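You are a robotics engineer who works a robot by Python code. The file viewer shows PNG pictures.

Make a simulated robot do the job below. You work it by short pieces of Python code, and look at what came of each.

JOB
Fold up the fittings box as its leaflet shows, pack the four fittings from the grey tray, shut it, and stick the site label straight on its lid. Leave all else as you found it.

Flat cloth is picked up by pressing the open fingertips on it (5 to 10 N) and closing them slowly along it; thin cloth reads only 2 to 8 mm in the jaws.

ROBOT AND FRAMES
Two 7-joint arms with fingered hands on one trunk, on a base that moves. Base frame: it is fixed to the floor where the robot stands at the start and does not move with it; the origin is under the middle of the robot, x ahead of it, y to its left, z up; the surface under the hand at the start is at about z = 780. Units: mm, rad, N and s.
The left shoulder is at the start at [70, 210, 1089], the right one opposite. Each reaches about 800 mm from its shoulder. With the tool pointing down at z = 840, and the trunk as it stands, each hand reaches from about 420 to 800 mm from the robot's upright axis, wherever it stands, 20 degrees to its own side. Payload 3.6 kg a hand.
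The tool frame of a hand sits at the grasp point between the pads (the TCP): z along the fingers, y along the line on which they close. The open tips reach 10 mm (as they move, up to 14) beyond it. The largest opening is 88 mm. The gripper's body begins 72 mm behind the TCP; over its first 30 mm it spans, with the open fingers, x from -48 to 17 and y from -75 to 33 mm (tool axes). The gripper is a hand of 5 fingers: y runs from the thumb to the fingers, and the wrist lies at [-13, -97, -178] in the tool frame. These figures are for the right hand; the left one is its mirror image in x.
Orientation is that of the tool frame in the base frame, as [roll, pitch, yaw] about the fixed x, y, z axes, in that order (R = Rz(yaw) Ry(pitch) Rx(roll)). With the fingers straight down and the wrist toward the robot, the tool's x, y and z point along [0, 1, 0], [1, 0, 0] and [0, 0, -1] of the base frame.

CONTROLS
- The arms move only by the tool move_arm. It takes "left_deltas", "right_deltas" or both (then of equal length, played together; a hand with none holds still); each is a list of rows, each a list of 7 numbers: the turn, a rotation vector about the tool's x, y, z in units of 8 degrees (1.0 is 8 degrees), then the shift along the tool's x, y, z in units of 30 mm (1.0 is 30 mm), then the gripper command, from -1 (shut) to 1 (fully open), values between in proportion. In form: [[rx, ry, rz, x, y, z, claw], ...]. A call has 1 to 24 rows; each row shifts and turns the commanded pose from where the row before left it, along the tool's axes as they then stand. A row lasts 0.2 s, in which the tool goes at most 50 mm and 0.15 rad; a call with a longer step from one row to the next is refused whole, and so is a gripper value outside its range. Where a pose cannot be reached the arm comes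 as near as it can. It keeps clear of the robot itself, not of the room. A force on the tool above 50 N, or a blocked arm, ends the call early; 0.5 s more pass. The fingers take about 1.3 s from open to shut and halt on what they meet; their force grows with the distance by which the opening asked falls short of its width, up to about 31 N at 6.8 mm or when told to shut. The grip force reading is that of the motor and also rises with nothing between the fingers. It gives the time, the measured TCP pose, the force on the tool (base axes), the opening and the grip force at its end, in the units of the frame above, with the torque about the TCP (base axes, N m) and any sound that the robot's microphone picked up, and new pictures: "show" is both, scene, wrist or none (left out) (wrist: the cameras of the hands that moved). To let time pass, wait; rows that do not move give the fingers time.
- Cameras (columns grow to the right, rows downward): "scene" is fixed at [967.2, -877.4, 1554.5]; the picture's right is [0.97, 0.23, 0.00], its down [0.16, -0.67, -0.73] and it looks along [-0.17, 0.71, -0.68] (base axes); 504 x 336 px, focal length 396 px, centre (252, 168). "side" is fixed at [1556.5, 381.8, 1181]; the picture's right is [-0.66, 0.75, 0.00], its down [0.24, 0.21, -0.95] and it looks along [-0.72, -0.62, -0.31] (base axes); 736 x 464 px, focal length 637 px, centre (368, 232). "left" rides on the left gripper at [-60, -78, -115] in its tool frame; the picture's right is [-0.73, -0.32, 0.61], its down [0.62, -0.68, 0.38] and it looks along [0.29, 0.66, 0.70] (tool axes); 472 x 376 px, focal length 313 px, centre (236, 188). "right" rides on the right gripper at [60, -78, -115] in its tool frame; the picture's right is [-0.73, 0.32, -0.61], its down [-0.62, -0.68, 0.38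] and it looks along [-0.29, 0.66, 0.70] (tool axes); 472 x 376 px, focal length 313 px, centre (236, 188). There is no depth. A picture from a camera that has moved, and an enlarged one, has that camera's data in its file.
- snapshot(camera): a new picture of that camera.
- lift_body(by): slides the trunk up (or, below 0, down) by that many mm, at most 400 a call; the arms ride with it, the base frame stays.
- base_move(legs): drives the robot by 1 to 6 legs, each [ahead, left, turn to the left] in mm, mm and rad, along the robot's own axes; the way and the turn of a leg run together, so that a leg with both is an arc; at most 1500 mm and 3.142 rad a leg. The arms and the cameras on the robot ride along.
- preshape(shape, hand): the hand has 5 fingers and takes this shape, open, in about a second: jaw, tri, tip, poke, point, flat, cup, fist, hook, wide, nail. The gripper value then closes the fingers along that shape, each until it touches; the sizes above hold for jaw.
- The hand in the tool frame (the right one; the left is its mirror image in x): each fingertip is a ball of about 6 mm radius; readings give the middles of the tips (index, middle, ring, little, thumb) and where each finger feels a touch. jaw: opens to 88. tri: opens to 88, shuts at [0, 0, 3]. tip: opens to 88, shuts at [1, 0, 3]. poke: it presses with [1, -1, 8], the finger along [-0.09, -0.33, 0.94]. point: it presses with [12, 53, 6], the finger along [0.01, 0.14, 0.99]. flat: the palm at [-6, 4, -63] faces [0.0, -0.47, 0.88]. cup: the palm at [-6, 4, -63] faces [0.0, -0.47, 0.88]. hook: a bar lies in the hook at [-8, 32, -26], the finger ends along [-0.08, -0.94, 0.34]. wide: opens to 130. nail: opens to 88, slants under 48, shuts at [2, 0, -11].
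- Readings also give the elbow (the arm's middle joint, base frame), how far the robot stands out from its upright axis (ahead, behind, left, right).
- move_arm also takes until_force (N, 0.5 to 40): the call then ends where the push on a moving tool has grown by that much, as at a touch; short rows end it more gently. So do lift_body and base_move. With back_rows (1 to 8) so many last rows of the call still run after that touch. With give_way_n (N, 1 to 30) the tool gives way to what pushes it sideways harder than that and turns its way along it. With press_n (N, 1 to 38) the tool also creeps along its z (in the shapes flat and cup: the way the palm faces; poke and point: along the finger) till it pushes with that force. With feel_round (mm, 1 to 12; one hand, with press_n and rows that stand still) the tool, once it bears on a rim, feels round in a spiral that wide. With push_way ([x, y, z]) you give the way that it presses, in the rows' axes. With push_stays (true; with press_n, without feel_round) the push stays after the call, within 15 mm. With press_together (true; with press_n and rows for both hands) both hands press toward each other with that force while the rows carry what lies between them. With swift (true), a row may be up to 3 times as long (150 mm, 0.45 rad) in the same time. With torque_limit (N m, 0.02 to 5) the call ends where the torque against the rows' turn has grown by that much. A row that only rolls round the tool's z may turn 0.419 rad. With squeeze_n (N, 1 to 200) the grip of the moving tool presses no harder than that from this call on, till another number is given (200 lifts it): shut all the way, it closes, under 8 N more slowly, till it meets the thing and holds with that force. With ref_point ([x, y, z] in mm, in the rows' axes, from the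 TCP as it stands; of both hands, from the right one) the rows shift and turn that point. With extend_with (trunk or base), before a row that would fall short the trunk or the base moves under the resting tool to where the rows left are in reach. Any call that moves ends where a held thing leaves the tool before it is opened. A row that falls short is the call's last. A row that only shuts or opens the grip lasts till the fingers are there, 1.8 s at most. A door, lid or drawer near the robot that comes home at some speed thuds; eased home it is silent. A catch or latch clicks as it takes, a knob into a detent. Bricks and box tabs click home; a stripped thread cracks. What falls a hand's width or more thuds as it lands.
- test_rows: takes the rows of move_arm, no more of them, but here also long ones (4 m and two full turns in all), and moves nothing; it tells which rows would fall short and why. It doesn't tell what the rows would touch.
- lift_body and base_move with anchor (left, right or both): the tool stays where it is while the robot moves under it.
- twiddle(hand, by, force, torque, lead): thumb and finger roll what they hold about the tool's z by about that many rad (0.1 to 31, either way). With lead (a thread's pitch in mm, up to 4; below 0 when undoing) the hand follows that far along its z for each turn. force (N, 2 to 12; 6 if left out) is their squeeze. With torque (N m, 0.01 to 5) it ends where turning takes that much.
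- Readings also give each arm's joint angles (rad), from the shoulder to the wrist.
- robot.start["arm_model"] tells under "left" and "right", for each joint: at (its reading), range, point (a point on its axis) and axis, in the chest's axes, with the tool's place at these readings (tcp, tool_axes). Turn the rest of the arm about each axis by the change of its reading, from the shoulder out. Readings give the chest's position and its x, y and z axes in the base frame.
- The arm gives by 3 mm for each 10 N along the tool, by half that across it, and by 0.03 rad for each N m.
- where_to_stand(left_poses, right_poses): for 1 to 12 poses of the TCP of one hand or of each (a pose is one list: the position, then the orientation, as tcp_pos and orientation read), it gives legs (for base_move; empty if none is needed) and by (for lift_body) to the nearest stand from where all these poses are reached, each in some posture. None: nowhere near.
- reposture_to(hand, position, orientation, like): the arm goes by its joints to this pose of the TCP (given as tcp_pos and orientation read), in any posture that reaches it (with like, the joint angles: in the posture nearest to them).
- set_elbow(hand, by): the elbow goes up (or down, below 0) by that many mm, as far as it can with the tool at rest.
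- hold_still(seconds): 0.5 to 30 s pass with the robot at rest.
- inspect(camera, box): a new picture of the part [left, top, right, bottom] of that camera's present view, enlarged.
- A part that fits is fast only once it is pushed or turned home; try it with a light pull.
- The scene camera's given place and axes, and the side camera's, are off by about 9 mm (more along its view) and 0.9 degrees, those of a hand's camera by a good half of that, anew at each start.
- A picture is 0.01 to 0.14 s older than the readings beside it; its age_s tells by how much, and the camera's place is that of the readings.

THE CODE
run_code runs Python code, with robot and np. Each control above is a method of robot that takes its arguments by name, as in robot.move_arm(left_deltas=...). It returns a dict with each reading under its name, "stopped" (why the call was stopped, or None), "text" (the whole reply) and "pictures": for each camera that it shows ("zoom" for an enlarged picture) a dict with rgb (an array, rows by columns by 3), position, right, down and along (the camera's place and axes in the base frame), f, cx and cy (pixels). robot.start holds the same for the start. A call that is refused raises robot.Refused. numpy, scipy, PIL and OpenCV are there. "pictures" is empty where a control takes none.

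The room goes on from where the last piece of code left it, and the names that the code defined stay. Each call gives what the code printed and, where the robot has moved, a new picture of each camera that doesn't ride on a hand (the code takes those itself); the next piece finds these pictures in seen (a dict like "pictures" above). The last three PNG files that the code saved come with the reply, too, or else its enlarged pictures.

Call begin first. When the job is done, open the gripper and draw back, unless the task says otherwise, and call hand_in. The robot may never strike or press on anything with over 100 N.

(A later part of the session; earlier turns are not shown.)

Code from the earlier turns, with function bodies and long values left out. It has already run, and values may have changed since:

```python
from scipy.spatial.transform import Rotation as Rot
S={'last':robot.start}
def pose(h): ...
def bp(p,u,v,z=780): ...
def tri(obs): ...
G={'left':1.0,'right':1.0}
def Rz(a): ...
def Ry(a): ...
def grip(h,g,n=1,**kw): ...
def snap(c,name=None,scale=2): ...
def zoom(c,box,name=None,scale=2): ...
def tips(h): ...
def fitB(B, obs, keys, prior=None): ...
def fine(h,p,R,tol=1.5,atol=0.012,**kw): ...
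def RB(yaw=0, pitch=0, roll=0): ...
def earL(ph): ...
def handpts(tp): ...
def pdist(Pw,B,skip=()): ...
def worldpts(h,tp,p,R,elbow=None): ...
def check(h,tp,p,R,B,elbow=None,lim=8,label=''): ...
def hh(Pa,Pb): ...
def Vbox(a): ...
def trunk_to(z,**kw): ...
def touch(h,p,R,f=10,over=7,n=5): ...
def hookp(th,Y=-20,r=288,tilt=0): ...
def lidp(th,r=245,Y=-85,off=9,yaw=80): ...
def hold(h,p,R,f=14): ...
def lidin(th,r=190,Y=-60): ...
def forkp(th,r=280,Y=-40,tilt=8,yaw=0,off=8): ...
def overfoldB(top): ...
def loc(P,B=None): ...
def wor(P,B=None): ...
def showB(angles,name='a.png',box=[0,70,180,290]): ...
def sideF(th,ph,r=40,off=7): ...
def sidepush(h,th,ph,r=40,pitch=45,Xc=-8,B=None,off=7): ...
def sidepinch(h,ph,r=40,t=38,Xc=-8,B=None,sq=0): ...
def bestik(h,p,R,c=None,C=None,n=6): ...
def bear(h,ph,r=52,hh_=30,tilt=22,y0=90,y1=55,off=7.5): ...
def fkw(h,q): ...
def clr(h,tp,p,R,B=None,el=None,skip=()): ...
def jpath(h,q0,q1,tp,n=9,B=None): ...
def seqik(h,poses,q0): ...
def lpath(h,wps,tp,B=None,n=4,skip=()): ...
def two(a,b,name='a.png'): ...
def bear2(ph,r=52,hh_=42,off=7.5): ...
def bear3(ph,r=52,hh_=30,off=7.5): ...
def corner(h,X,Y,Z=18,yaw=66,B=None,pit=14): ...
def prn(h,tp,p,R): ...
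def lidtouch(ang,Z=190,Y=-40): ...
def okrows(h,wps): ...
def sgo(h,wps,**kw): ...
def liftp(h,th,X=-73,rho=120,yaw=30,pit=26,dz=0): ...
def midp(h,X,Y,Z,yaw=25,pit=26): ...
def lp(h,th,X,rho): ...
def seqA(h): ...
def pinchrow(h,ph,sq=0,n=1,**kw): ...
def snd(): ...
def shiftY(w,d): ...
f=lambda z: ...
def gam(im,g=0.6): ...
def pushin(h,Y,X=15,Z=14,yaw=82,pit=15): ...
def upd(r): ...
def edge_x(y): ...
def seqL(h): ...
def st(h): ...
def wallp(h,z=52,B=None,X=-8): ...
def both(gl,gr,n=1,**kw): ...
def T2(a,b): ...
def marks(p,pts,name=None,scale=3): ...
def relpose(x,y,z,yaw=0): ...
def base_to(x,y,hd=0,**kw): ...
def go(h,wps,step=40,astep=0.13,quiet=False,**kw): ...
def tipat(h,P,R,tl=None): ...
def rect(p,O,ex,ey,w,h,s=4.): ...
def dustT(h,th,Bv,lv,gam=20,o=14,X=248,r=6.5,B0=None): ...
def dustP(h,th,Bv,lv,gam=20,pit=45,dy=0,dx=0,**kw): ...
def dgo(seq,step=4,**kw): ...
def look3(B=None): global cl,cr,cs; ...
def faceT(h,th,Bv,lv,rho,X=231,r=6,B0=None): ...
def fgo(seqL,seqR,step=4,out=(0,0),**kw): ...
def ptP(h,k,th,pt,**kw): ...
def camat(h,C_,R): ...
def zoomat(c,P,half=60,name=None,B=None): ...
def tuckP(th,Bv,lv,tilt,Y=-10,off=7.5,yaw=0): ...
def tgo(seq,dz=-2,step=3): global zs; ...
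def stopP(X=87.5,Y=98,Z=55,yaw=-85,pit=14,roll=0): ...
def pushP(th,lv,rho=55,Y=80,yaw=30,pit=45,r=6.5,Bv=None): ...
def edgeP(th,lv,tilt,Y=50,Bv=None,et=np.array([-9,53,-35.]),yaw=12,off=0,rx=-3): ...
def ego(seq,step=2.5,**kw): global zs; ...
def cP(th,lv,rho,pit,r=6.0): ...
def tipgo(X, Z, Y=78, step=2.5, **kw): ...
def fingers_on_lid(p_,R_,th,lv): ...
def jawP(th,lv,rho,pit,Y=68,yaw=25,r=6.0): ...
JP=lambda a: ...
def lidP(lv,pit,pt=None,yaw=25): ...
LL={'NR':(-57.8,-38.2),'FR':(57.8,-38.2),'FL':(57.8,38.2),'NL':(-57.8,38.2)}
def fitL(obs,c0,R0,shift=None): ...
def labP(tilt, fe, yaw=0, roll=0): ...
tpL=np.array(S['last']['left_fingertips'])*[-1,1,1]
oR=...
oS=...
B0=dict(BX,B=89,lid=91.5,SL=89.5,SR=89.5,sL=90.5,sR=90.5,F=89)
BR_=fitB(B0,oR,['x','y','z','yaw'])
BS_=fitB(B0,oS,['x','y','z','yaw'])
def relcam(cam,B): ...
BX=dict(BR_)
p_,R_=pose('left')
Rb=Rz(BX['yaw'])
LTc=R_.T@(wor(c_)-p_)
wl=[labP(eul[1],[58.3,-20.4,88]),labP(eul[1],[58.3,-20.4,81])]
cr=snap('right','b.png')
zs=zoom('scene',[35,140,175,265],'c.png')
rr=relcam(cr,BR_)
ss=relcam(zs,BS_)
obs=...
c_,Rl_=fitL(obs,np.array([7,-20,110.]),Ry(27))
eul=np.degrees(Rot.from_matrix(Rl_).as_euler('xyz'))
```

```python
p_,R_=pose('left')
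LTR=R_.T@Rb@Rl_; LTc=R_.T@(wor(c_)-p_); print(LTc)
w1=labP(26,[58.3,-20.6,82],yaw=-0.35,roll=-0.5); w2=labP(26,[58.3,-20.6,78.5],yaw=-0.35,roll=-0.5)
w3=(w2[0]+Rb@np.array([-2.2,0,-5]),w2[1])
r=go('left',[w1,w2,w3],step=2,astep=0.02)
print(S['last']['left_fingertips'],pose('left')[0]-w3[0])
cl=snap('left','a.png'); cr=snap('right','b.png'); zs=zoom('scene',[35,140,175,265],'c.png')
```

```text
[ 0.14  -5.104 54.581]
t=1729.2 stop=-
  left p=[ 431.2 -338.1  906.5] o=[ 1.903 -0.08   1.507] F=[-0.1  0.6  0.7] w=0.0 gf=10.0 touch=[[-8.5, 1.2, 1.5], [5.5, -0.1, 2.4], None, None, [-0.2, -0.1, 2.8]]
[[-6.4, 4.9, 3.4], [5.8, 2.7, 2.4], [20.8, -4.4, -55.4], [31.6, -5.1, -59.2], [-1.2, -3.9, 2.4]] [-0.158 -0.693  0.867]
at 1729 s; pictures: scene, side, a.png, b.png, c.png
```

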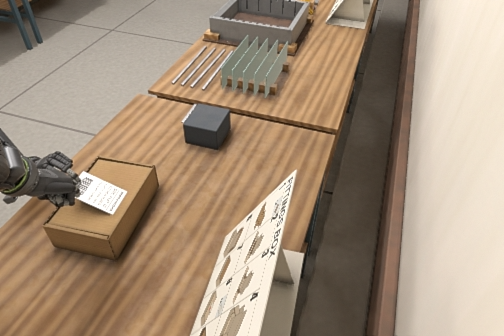

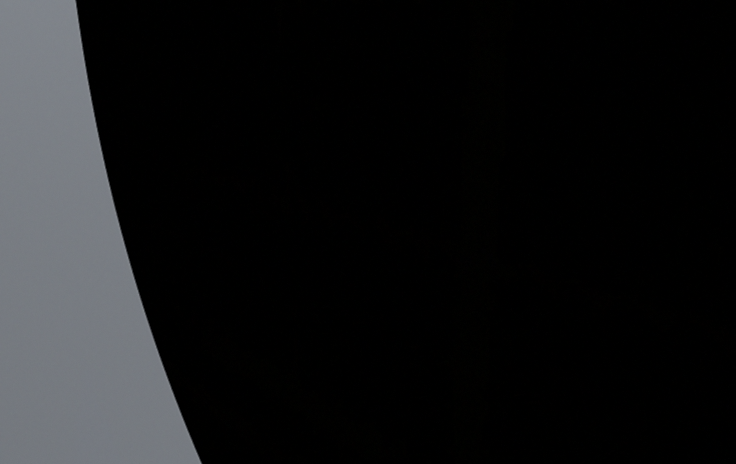

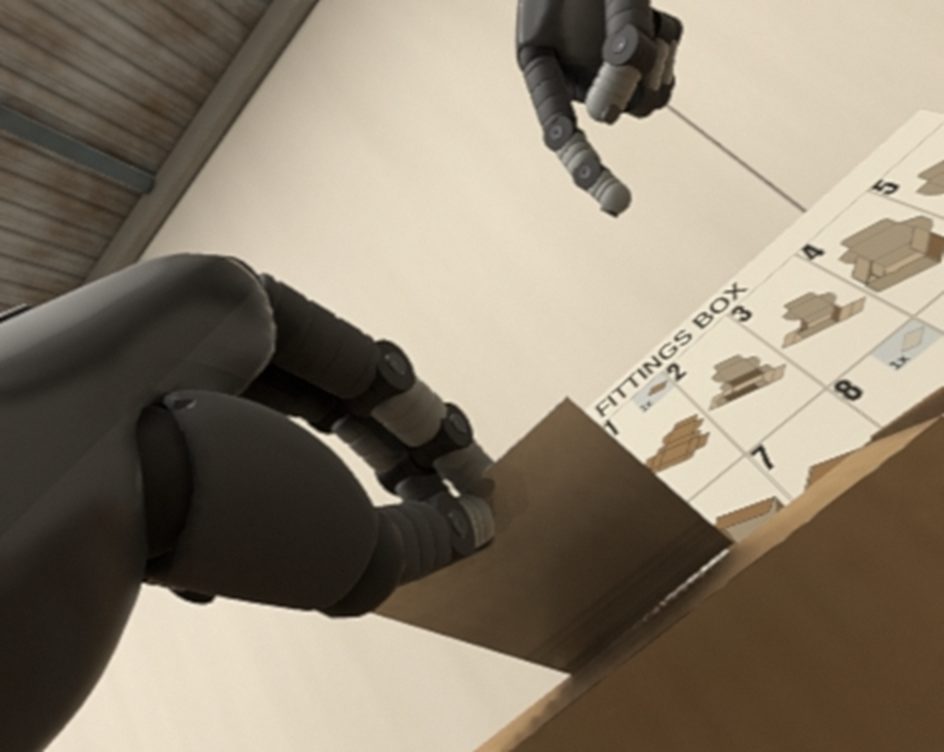

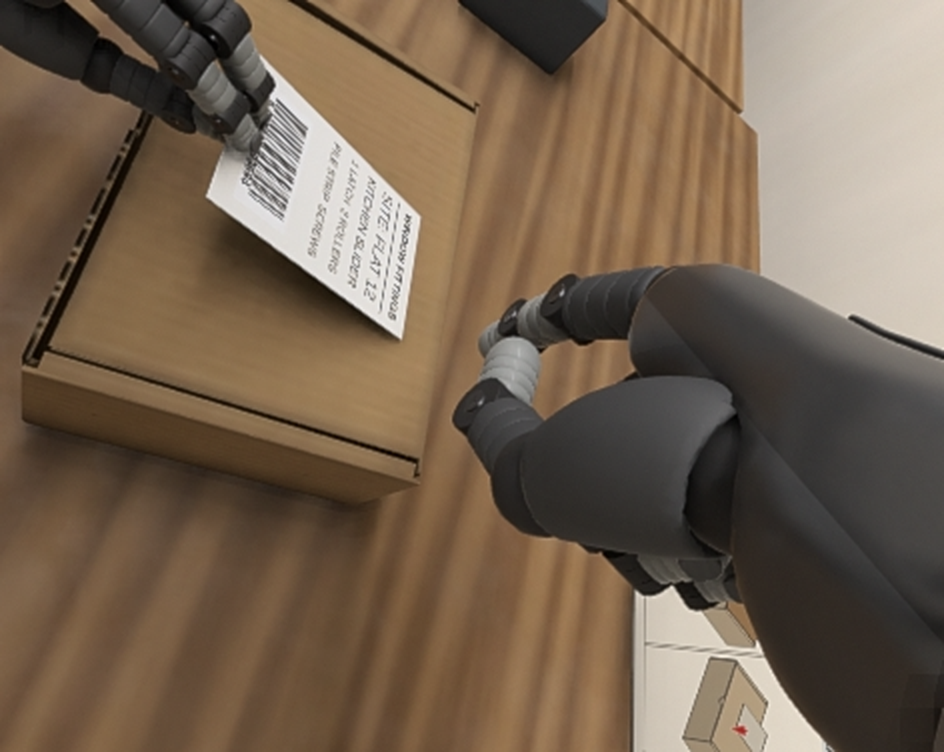

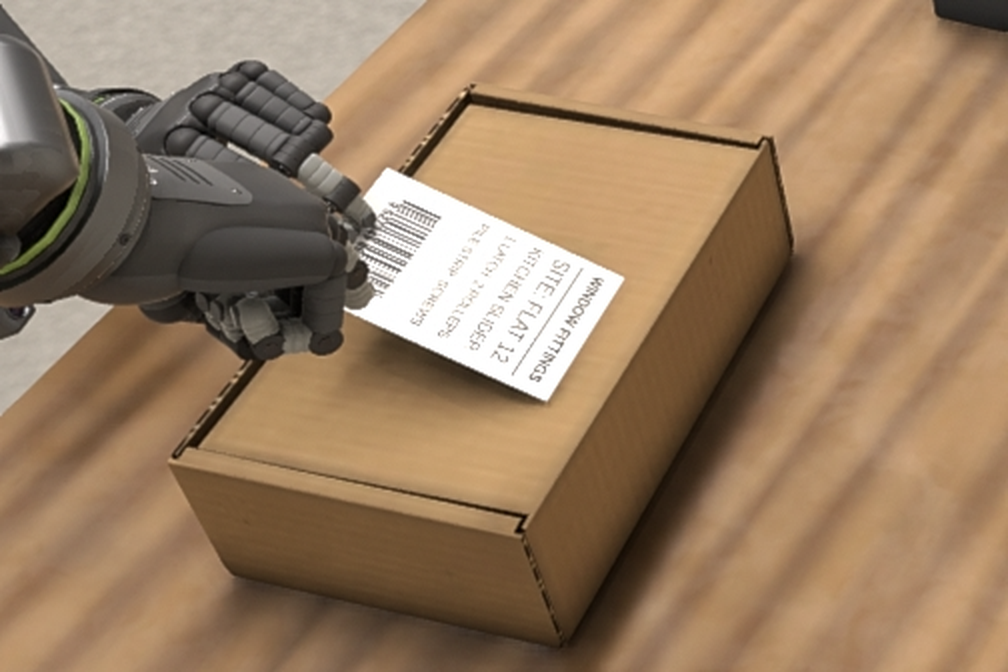

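```python
rr=relcam(cr,BR_); ss=relcam(zs,BS_)
obs=[(rr,'NR',(205,196)),(rr,'FL',(421,217)),(rr,'FR',(401,340)),(ss,'NL',(386,167)),(ss,'FL',(625,277)),(ss,'FR',(545,402))]
c_,Rl_=fitL(obs,np.array([7,-20,110.]),Ry(27)); eul=np.degrees(Rot.from_matrix(Rl_).as_euler('xyz')); print(c_,eul)
for k in LL: print(k,(c_+Rl_@np.array([*LL[k],0])).round(1))
print('tips',[loc(t,BR_).round(1) for t in tips('left')[[0,1,4]]])
Rpr=RB(78,14)
wr=[tipat('right',wor([58,-60,150]),Rpr),tipat('right',wor([54,-20,104]),Rpr)]
print(okrows('right',wr+[tipat('right',wor([54,-20,84]),Rpr)])[0])
```

```text
res [-0.7 -0.8  0.2 -0.5  0.5  0.1 -0.8 -0.3  0.2  0.8  0.7  0.7  0.   0. ] shift [0. 0.]
[  3.865 -20.673 102.06 ] [-1.118 24.203  0.781]
NR [-48.  -59.6 126.4]
FR [ 57.4 -58.1  79. ]
FL [55.8 18.2 77.7]
NL [-49.7  16.8 125.1]
tips [array([-41.5, -27.1, 125.4]), array([-42.4, -14.7, 124.6]), array([-45. , -21. , 117.8])]
True
at 1729 s; pictures: scene, side
```

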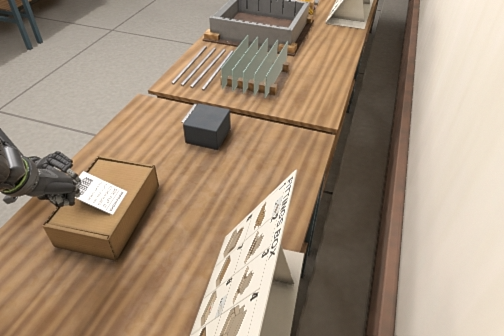

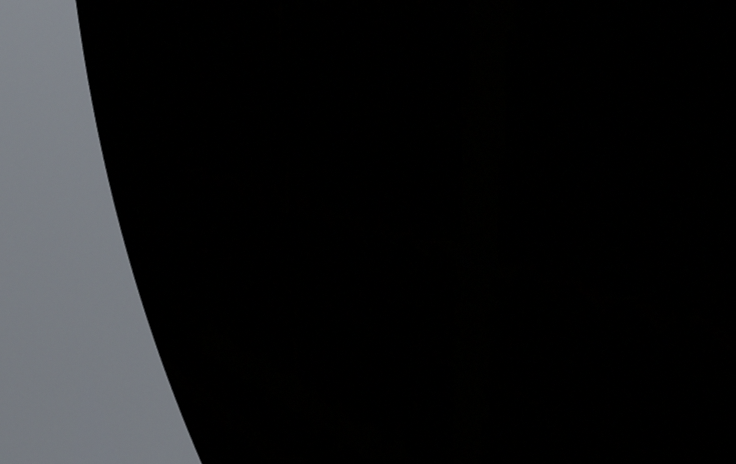

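```python
p_,R_=pose('left')
LTR=R_.T@Rb@Rl_; LTc=R_.T@(wor(c_)-p_)
w1=labP(eul[1],[58.3,-20.4,78.3],yaw=-0.35,roll=-0.8); print(w1[0]-p_)
r=go('left',[w1],step=1,astep=0.01)
cr=snap('right','b.png'); zs=zoom('scene',[35,140,175,265],'c.png'); cl=snap('left','a.png')
```

```text
[ 1.74   1.587 -0.058]
t=1730.1 stop=-
  left p=[ 431.8 -336.1  906. ] o=[ 1.908 -0.089  1.487] F=[-0.9  0.3  0.8] w=0.0 gf=9.3 touch=[[-7.9, 0.9, 1.8], [6.1, 0.4, 1.5], None, None, [-0.7, 0.3, 2.3]]
at 1730 s; pictures: scene, side, b.png, c.png, a.png
```

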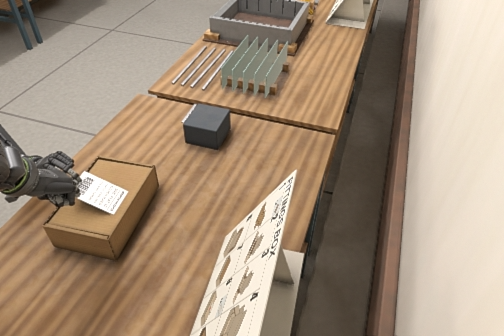

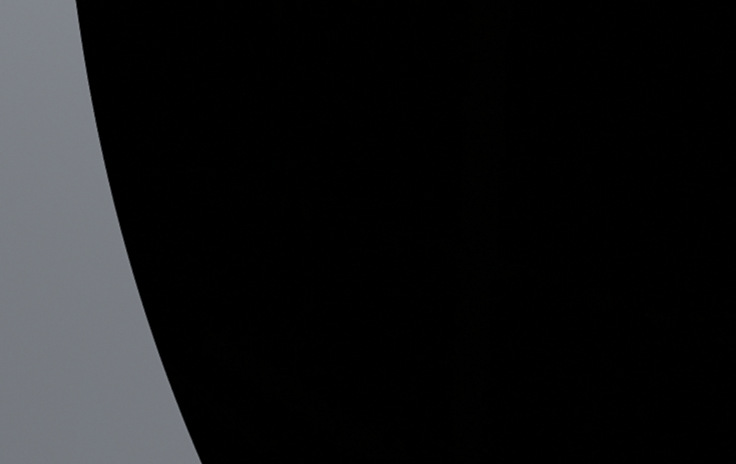

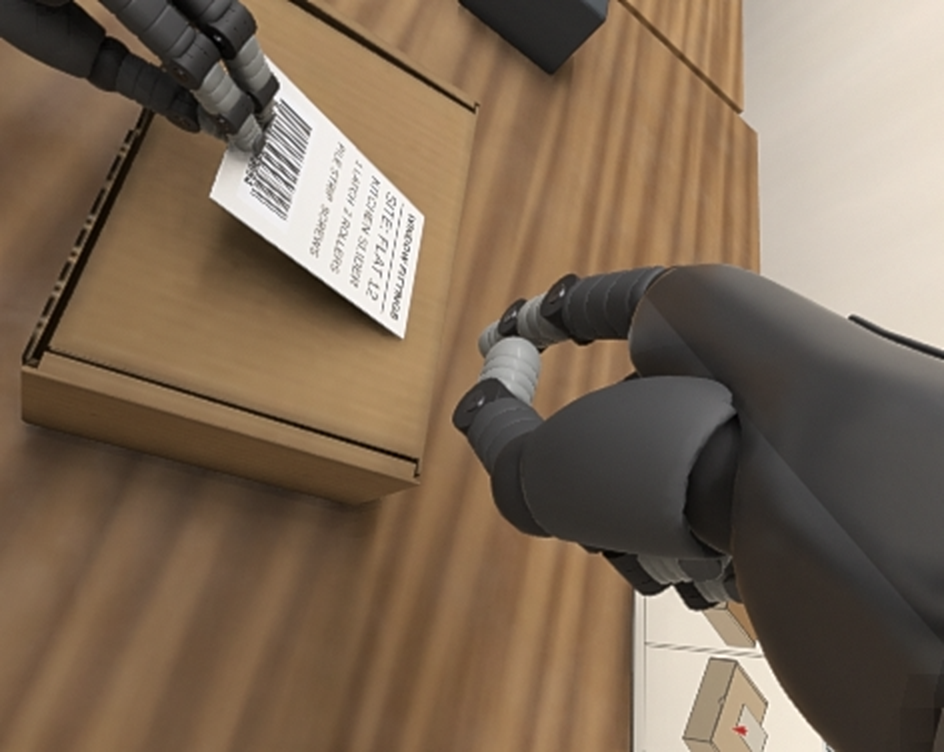

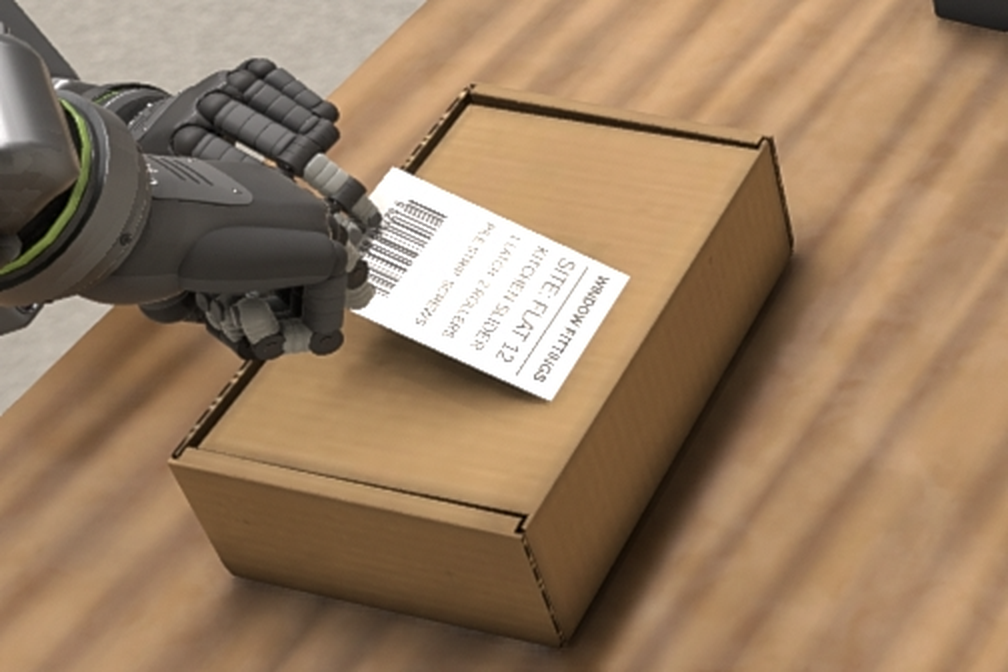

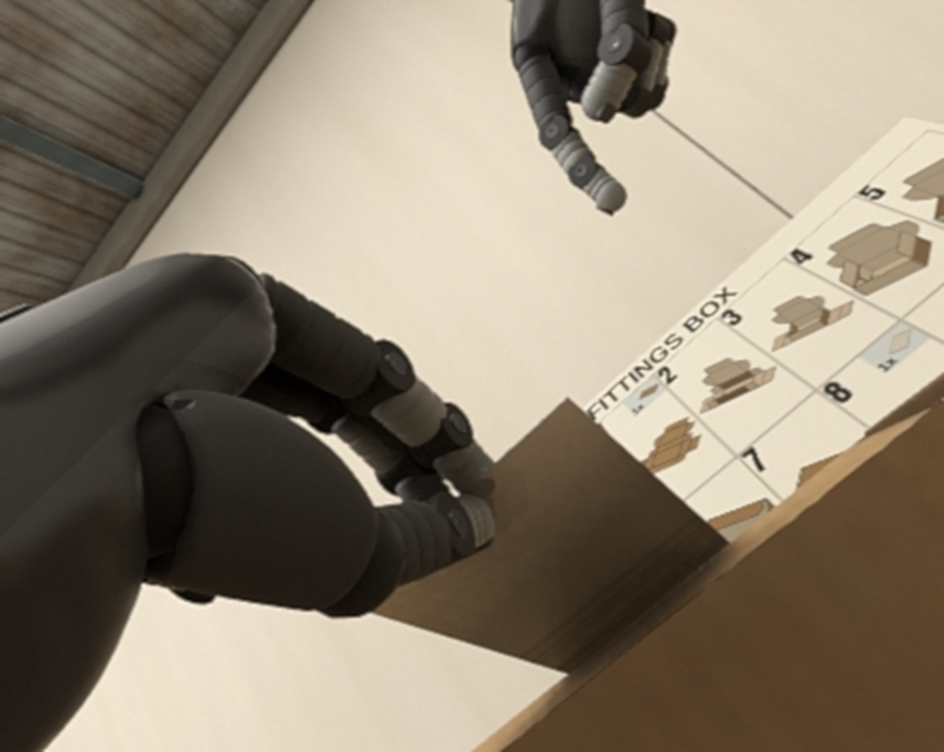

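```python
def edgefit(cam,a,b,n=25,t0=0.12,t1=0.88,w=2.5):
    # sub-pixel straight edge near the segment a-b (scale-2 pixels); returns point, direction in scale-2 pixels
    g=cam['rgb'].astype(np.float32)[:,:,2]; a=np.array(a)/2;b=np.array(b)/2; d_=(b-a)/np.linalg.norm(b-a); nn=np.array([-d_[1],d_[0]]); P=[]
    from scipy.ndimage import map_coordinates
    s_=np.linspace(-w,w,41)
    for t in np.linspace(t0,t1,n):
        c0=a+(b-a)*t; q=c0[None]+s_[:,None]*nn[None]
        v=map_coordinates(g,[q[:,1]-0.5,q[:,0]-0.5],order=1); dv=np.abs(np.diff(v))**2
        P.append(c0+nn*(dv@((s_[1:]+s_[:-1])/2))/dv.sum())
    P=np.array(P)*2; m=P.mean(0); d2=np.linalg.svd(P-m)[2][0]
    return m,d2
def isect(l1,l2):
    t=np.linalg.solve(np.c_[l1[1],-l2[1]],l2[0]-l1[0]); return l1[0]+t[0]*l1[1]
rr=relcam(cr,BR_); ss=relcam(zs,BS_)
eR=edgefit(cr,(209,197),(403,339)); eF=edgefit(cr,(403,339),(425,216)); eL=edgefit(cr,(425,216),(268,58)); eN=edgefit(cr,(209,197),(225,155),n=8)
sL_=edgefit(zs,(393,166),(630,275)); sF=edgefit(zs,(630,275),(551,401)); sR_=edgefit(zs,(551,401),(375,320)); sN=edgefit(zs,(393,166),(372,193),n=8)
obs=[(rr,'NR',isect(eR,eN)),(rr,'FL',isect(eF,eL)),(rr,'FR',isect(eF,eR)),(ss,'NL',isect(sL_,sN)),(ss,'FL',isect(sL_,sF)),(ss,'FR',isect(sF,sR_))]
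print([o[2].round(1) for o in obs])
c_,Rl_=fitL(obs,np.array([7,-20,110.]),Ry(27)); eul=np.degrees(Rot.from_matrix(Rl_).as_euler('xyz')); print(c_,eul)
for k in LL: print(k,(c_+Rl_@np.array([*LL[k],0])).round(1))
for nm,cam,pts in (('right',rr,[obs[1][2],obs[2][2]]),('scene',ss,[obs[4][2],obs[5][2]])):
    Q=np.array([bp(cam,u/2,v/2,78.5) for u,v in pts]); print(nm,Q.round(1),np.degrees(np.arctan2(Q[1,0]-Q[0,0],Q[0,1]-Q[1,1])))
```

```text
[array([209., 197.]), array([424.6, 216.9]), array([403.5, 340.4]), array([392.8, 166.3]), array([630.6, 276.7]), array([550.9, 402. ])]
res [-0.5 -0.8  0.2 -0.3  0.4 -0.1 -1.  -0.2  0.4  0.6  0.6  0.7  0.   0. ] shift [0. 0.]
[  5.779 -19.308 101.267] [-0.454 23.983  0.637]
NR [-46.5 -58.1 125. ]
FR [ 59.1 -56.9  78.1]
FL [58.  19.5 77.5]
NL [-47.6  18.3 124.5]
right [[ 57.4  18.2  78.5]
 [ 58.5 -57.4  78.5]] 0.862820140981281
scene [[ 57.9  19.3  78.5]
 [ 58.3 -56.6  78.5]] 0.326281337196395
at 1730 s; pictures: none, as the robot has not moved
```

```python
p_,R_=pose('left')
r=go('left',[(p_+[0,-0.3,0],Rz(-1.3)@R_)],step=1,astep=0.01,quiet=True)
cr0=snap('right'); zs0=zoom('scene',[35,140,175,265])
ss=relcam(zs0,BS_)
sL_=edgefit(zs0,(393,166),(630,277)); sF=edgefit(zs0,(630,277),(550,403)); sR_=edgefit(zs0,(550,403),(375,320))
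Q=np.array([bp(ss,*(isect(a,sF)/2),78.5) for a in (sL_,sR_)]); print(Q.round(1),np.degrees(np.arctan2(Q[1,0]-Q[0,0],Q[0,1]-Q[1,1])))
wr=[tipat('right',wor([58,-60,150]),Rpr),tipat('right',wor([53,-21,102]),Rpr)]
r=sgo('right',wr,step=20); fine('right',*wr[-1]); print(loc(tips('right')[0]))
cr=snap('right','b.png'); zs=zoom('scene',[35,140,175,265],'c.png'); cl=snap('left','a.png')
```

```text
[[ 58.1  17.4  78.5]
 [ 57.7 -58.6  78.5]] -0.30585474939909707
t=1733.9 stop=-
  right p=[ 531.5 -391.8  873.5] o=[ 2.899 -0.003  2.929] F=[-0.7 -0.4  0.4] w=80.5 gf=0.2
[ 54.802 -21.403 101.922]
at 1734 s; pictures: scene, side, b.png, c.png, a.png
```

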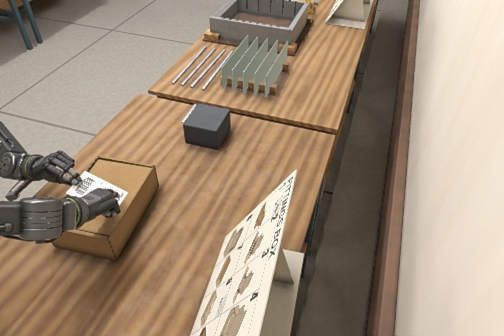

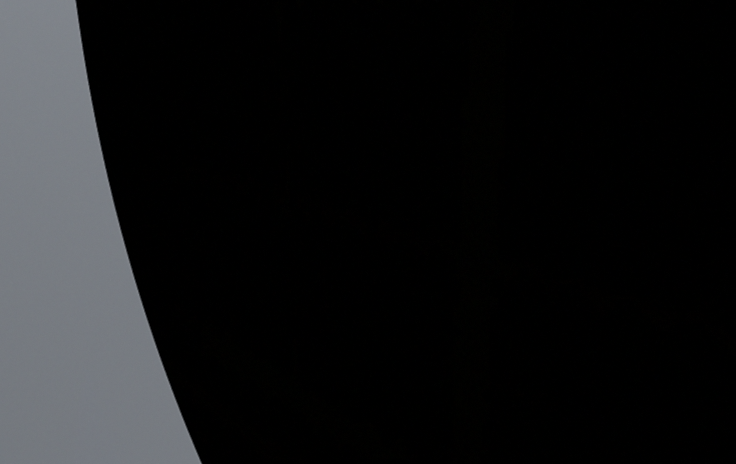

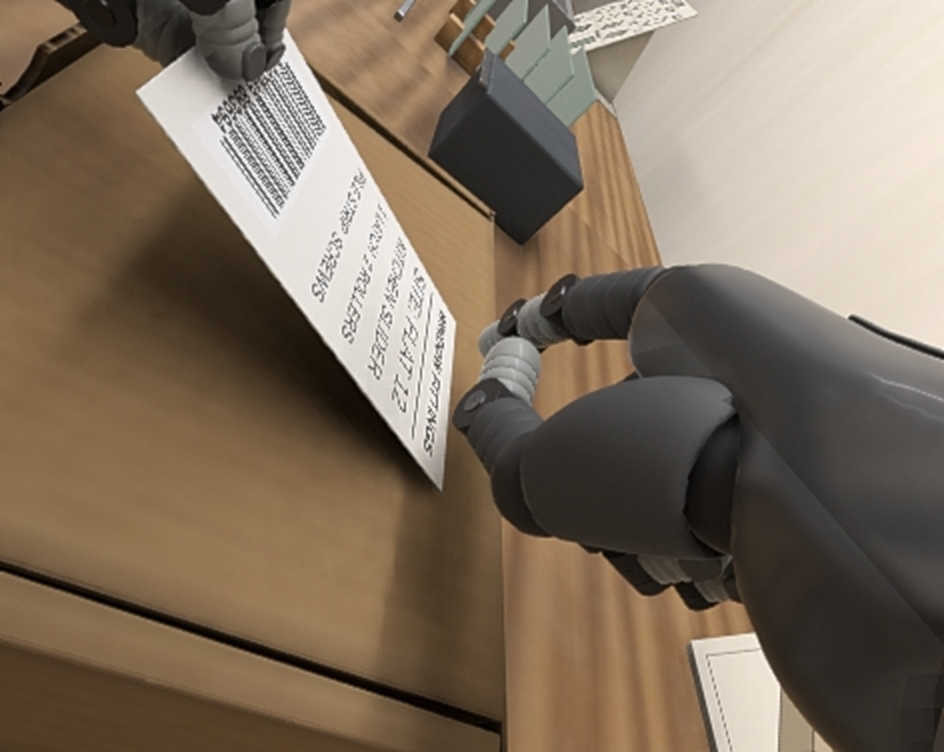

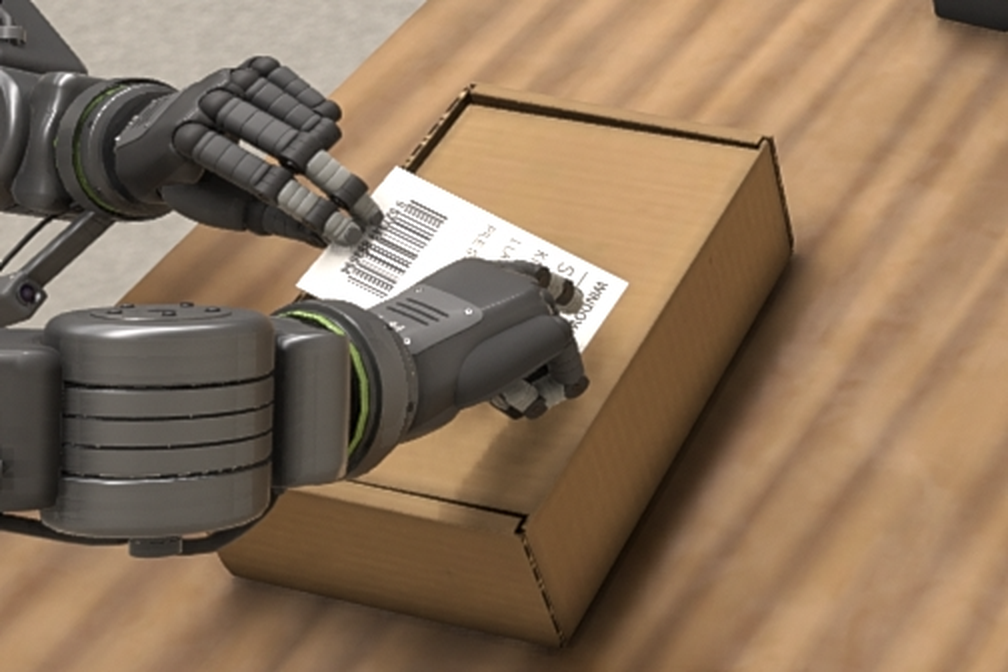

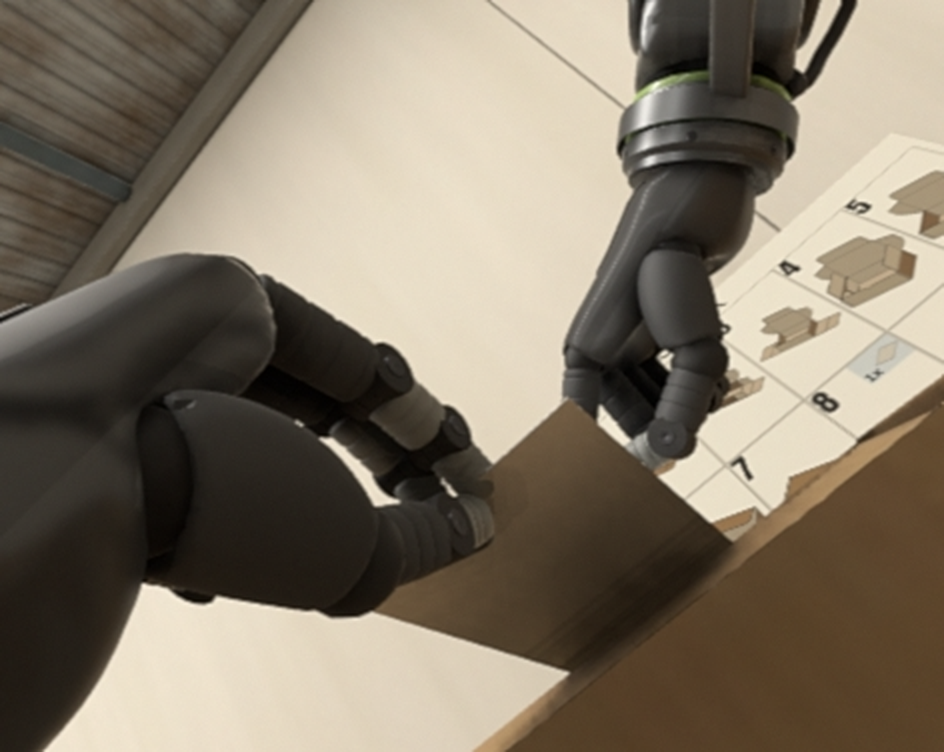

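```python
p_,R_=pose('right')
r=go('right',[(p_+[-3,0.5,-8],R_)],step=3,quiet=True)
r=go('right',[(p_+[-3,0.5,-20],R_)],step=1.2,until_force=1.8)
print(loc(tips('right')[0]))
r=upd(robot.move_arm(right_deltas=[[0,0,0,0,0,0,G['right']]]*5,press_n=2.5,push_stays=True))
print(r['stopped'],r['right_mean force'],r['left_force'],loc(tips('right')[0]),r.get('right_touch'))
cr=snap('right','b.png'); zs=zoom('scene',[35,140,175,265],'c.png')
```

```text
t=1737.9 stop=stopped in row 11 (right hand): the force on the tool changed by as much as was asked; the commanded pose now 
  right p=[ 529.6 -389.6  855.3] o=[ 2.896 -0.001  2.928] F=[ 0.2 -0.3  1.6] w=0.1 gf=0.2 touch=[[12.3, 50.9, 3.9], None, None, None, None]
[ 51.935 -19.071  84.049]
None [0.75, 0.04, 1.88] [-0.6, -1.1, -0.7] [ 52.057 -18.695  84.701] [[12.7, 52.2, 2.9], None, None, None, None]
at 1739 s; pictures: scene, side, b.png, c.png
```

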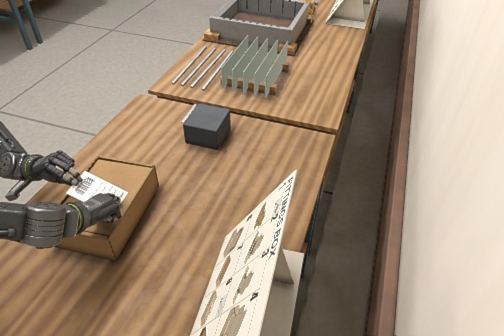

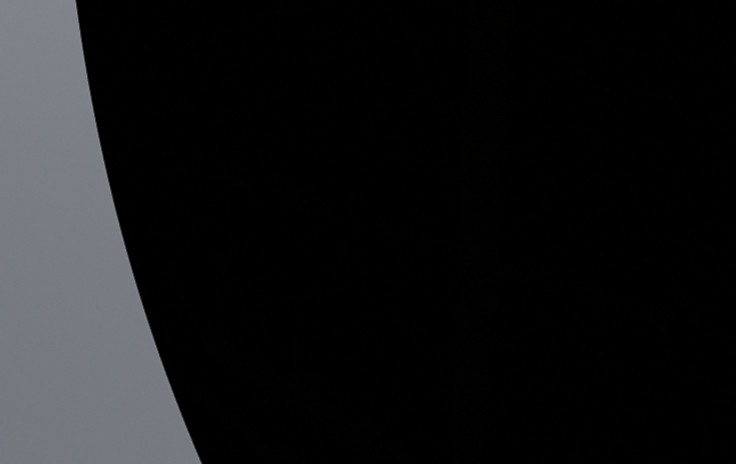

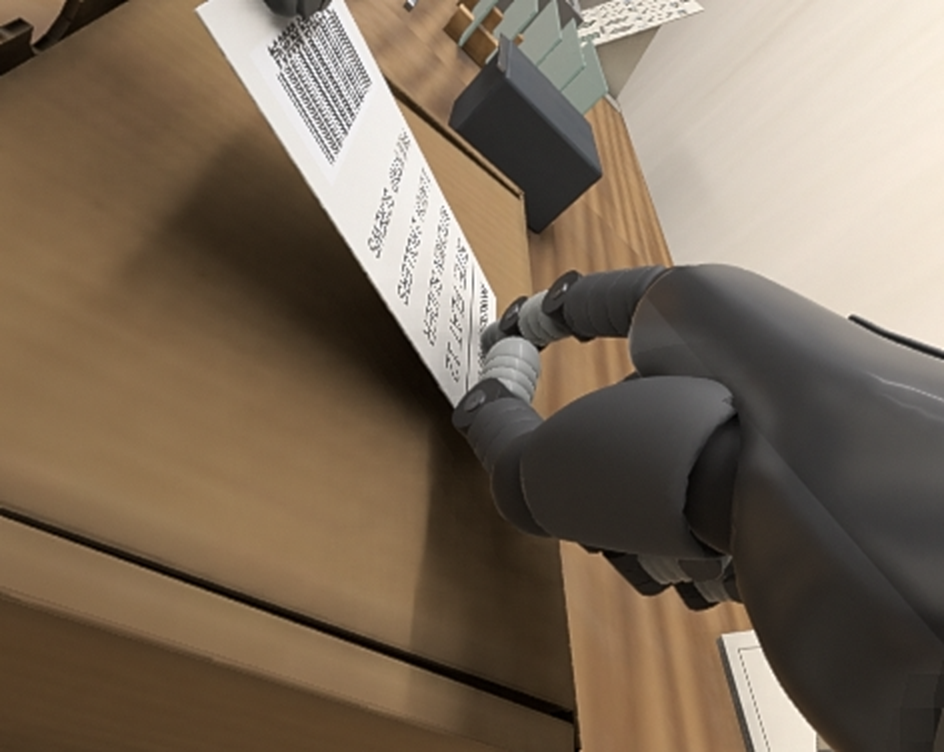

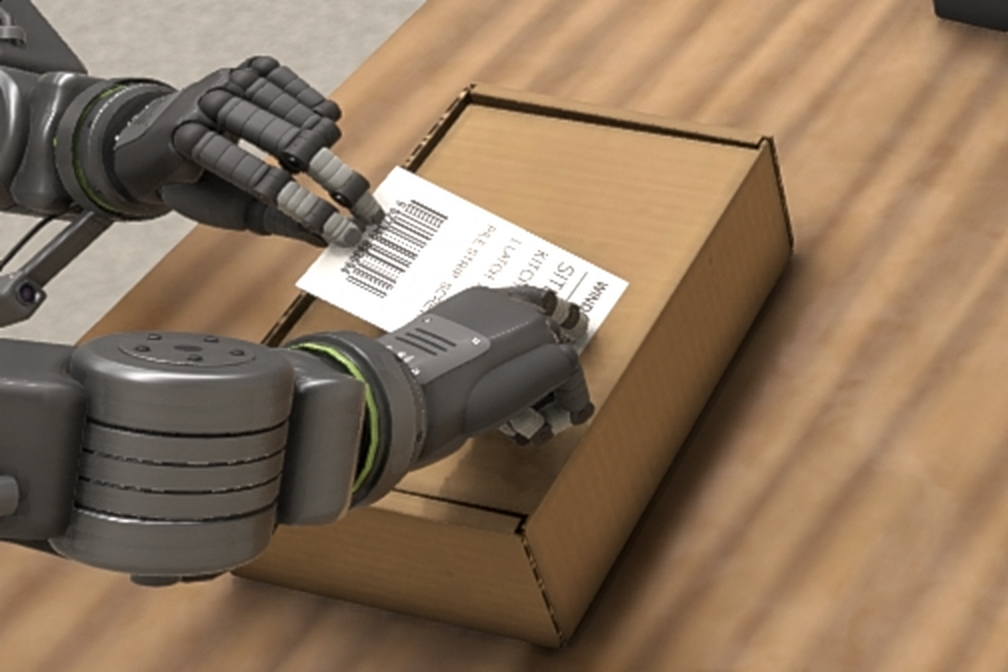

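```python
p_,R_=pose('left'); PC=np.array([-0.5,0.3,2.])
pc0=p_+R_@PC; fe=wor([58,-20.6,78.5]); v0=pc0-fe; print(loc(pc0),np.linalg.norm(v0))
wl=[]
for dt,dp in ((4,3),(8,6),(12,9)):
    Rn=Ry(dp)@R_; pcn=fe+Ry(-dt)@v0
    wl.append((pcn-Rn@PC,Rn)); print(loc(pcn).round(1),round(np.degrees(np.arccos(-Rn[2,2])),1),clr('left',tpL,*wl[-1],BX))
print(okrows('left',wl)[0])
```

```text
[-43.276 -19.278 121.079] 109.87019130954097
[-46.  -19.3 113.9] 67.8 ('F', 17, 14, 47)
[-48.2 -19.3 106.6] 64.8 ('F', 13, 14, 50)
[-49.9 -19.3  99.1] 61.8 ('F', 7, 14, 53)
True
at 1739 s; pictures: scene, side
```

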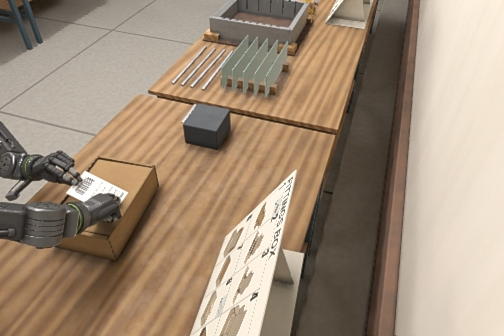

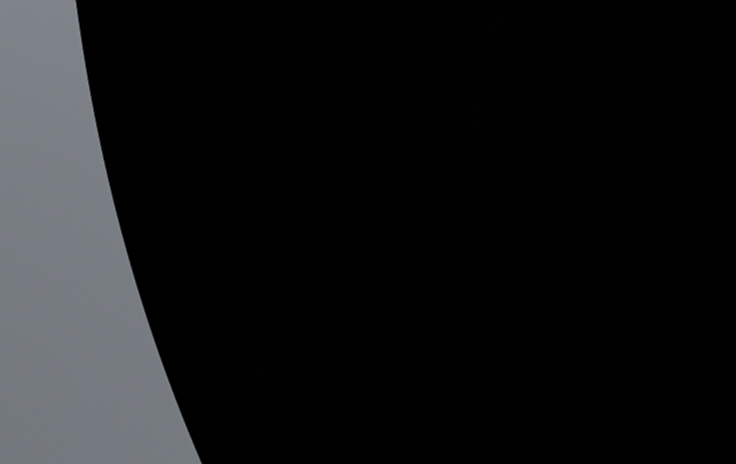

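```python
wl[-1]=(fe+Ry(-11)@v0-(Ry(9)@R_)@PC,Ry(9)@R_)
try:
    r=go('left',wl,step=2,astep=0.02)
except Exception as e: print(e)
print(S['last']['right_force'],loc(tips('right')[0]),S['last'].get('left_touch'))
cr=snap('right','b.png'); zs=zoom('scene',[35,140,175,265],'c.png')
```

```text
t=1741.8 stop=-
  left p=[ 424.7 -337.5  885.5] o=[ 2.064 -0.066  1.447] F=[0.  0.8 0.7] w=0.0 gf=10.3 touch=[[-7.1, 1.2, 3.6], [7.1, 0.0, 4.4], None, None, [1.3, -0.6, 1.4]]
  {'right_still pressing with': 2.5}
[-0.5, 1.7, 2.4] [ 53.134 -19.619  81.715] [[-7.1, 1.2, 3.6], [7.1, 0.0, 4.4], None, None, [1.3, -0.6, 1.4]]
at 1742 s; pictures: scene, side, b.png, c.png
```

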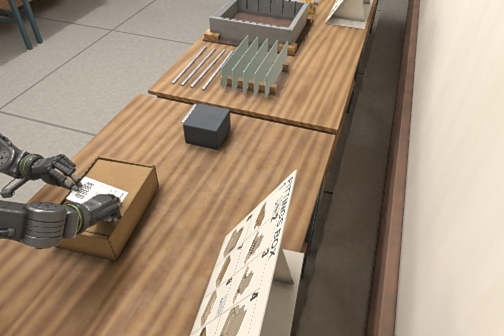

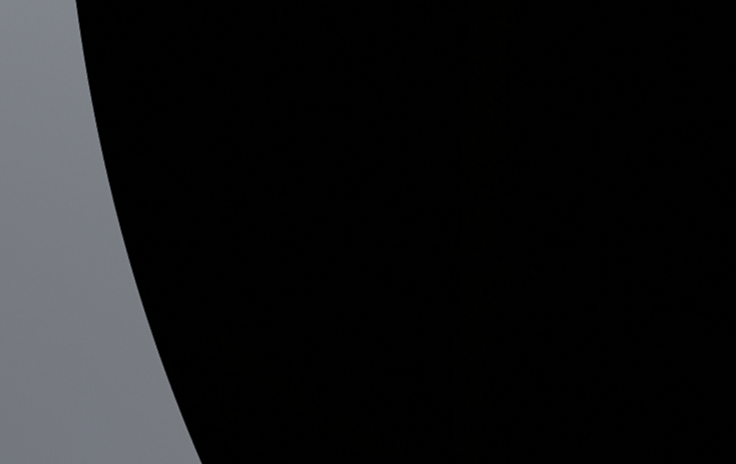

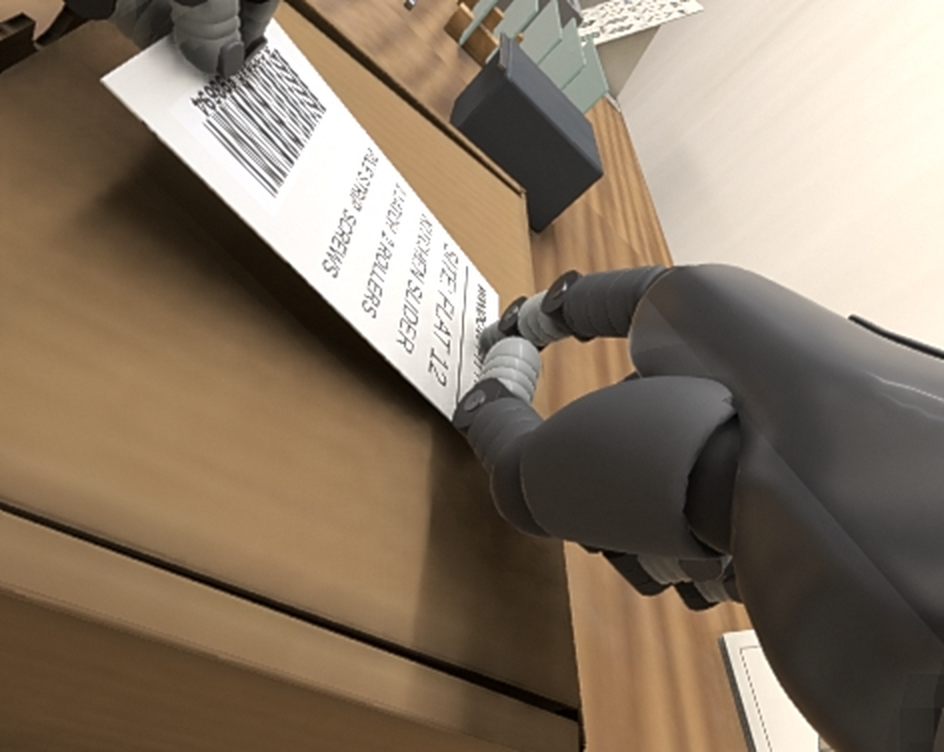

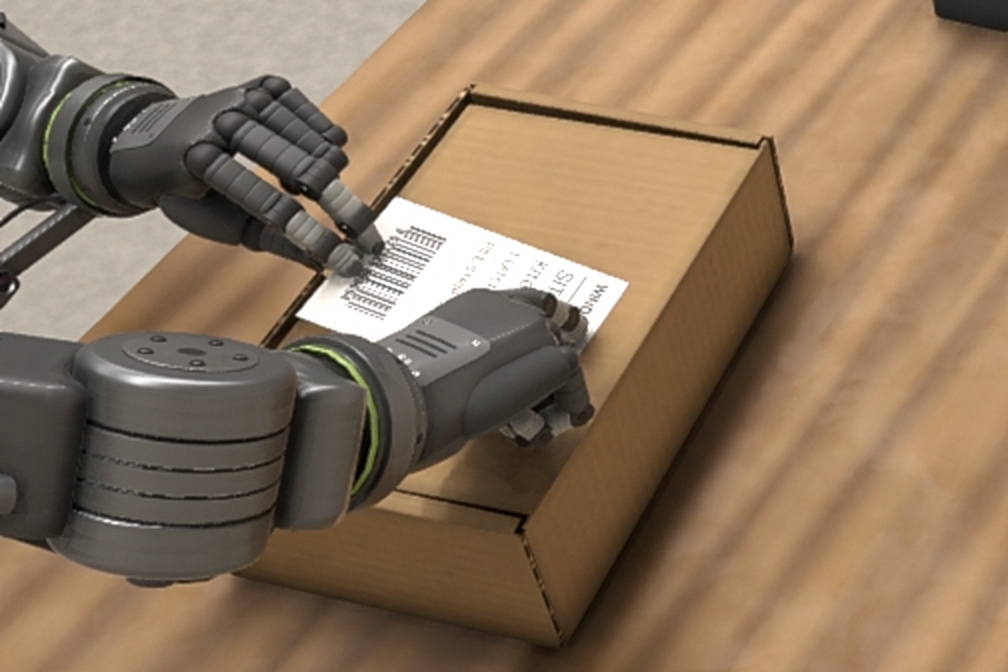

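```python
r=grip('left',-0.78,3); print(r['stopped'],r['left_grip_width'],r.get('left_touch'))
p_,R_=pose('left')
r=go('left',[(p_+[-10,0,-1],R_),(p_+[-22,0,3],R_)],step=1.5)
r=go('left',[(p_+[-45,0,25],R_)],step=6)
print(S['last']['right_force'],loc(tips('right')[0]))
cr=snap('right','b.png'); zs=zoom('scene',[35,140,175,265],'c.png'); cl=snap('left','a.png')
```

```text
None 7.9 None
t=1747.0 stop=-
  left p=[ 403.7 -336.5  890.2] o=[ 2.065 -0.067  1.449] F=[-0.2  0.6  0.6] w=10.4 gf=0.0
  {'right_still pressing with': 2.5}
t=1748.9 stop=-
  left p=[ 379.7 -338.5  909.2] o=[ 2.065 -0.067  1.449] F=[ 0.2 -0.5  0.8] w=10.4 gf=0.0
  {'right_still pressing with': 2.5}
[0.1, 0.5, 1.1] [ 52.216 -18.481  82.328]
at 1749 s; pictures: scene, side, b.png, c.png, a.png
```

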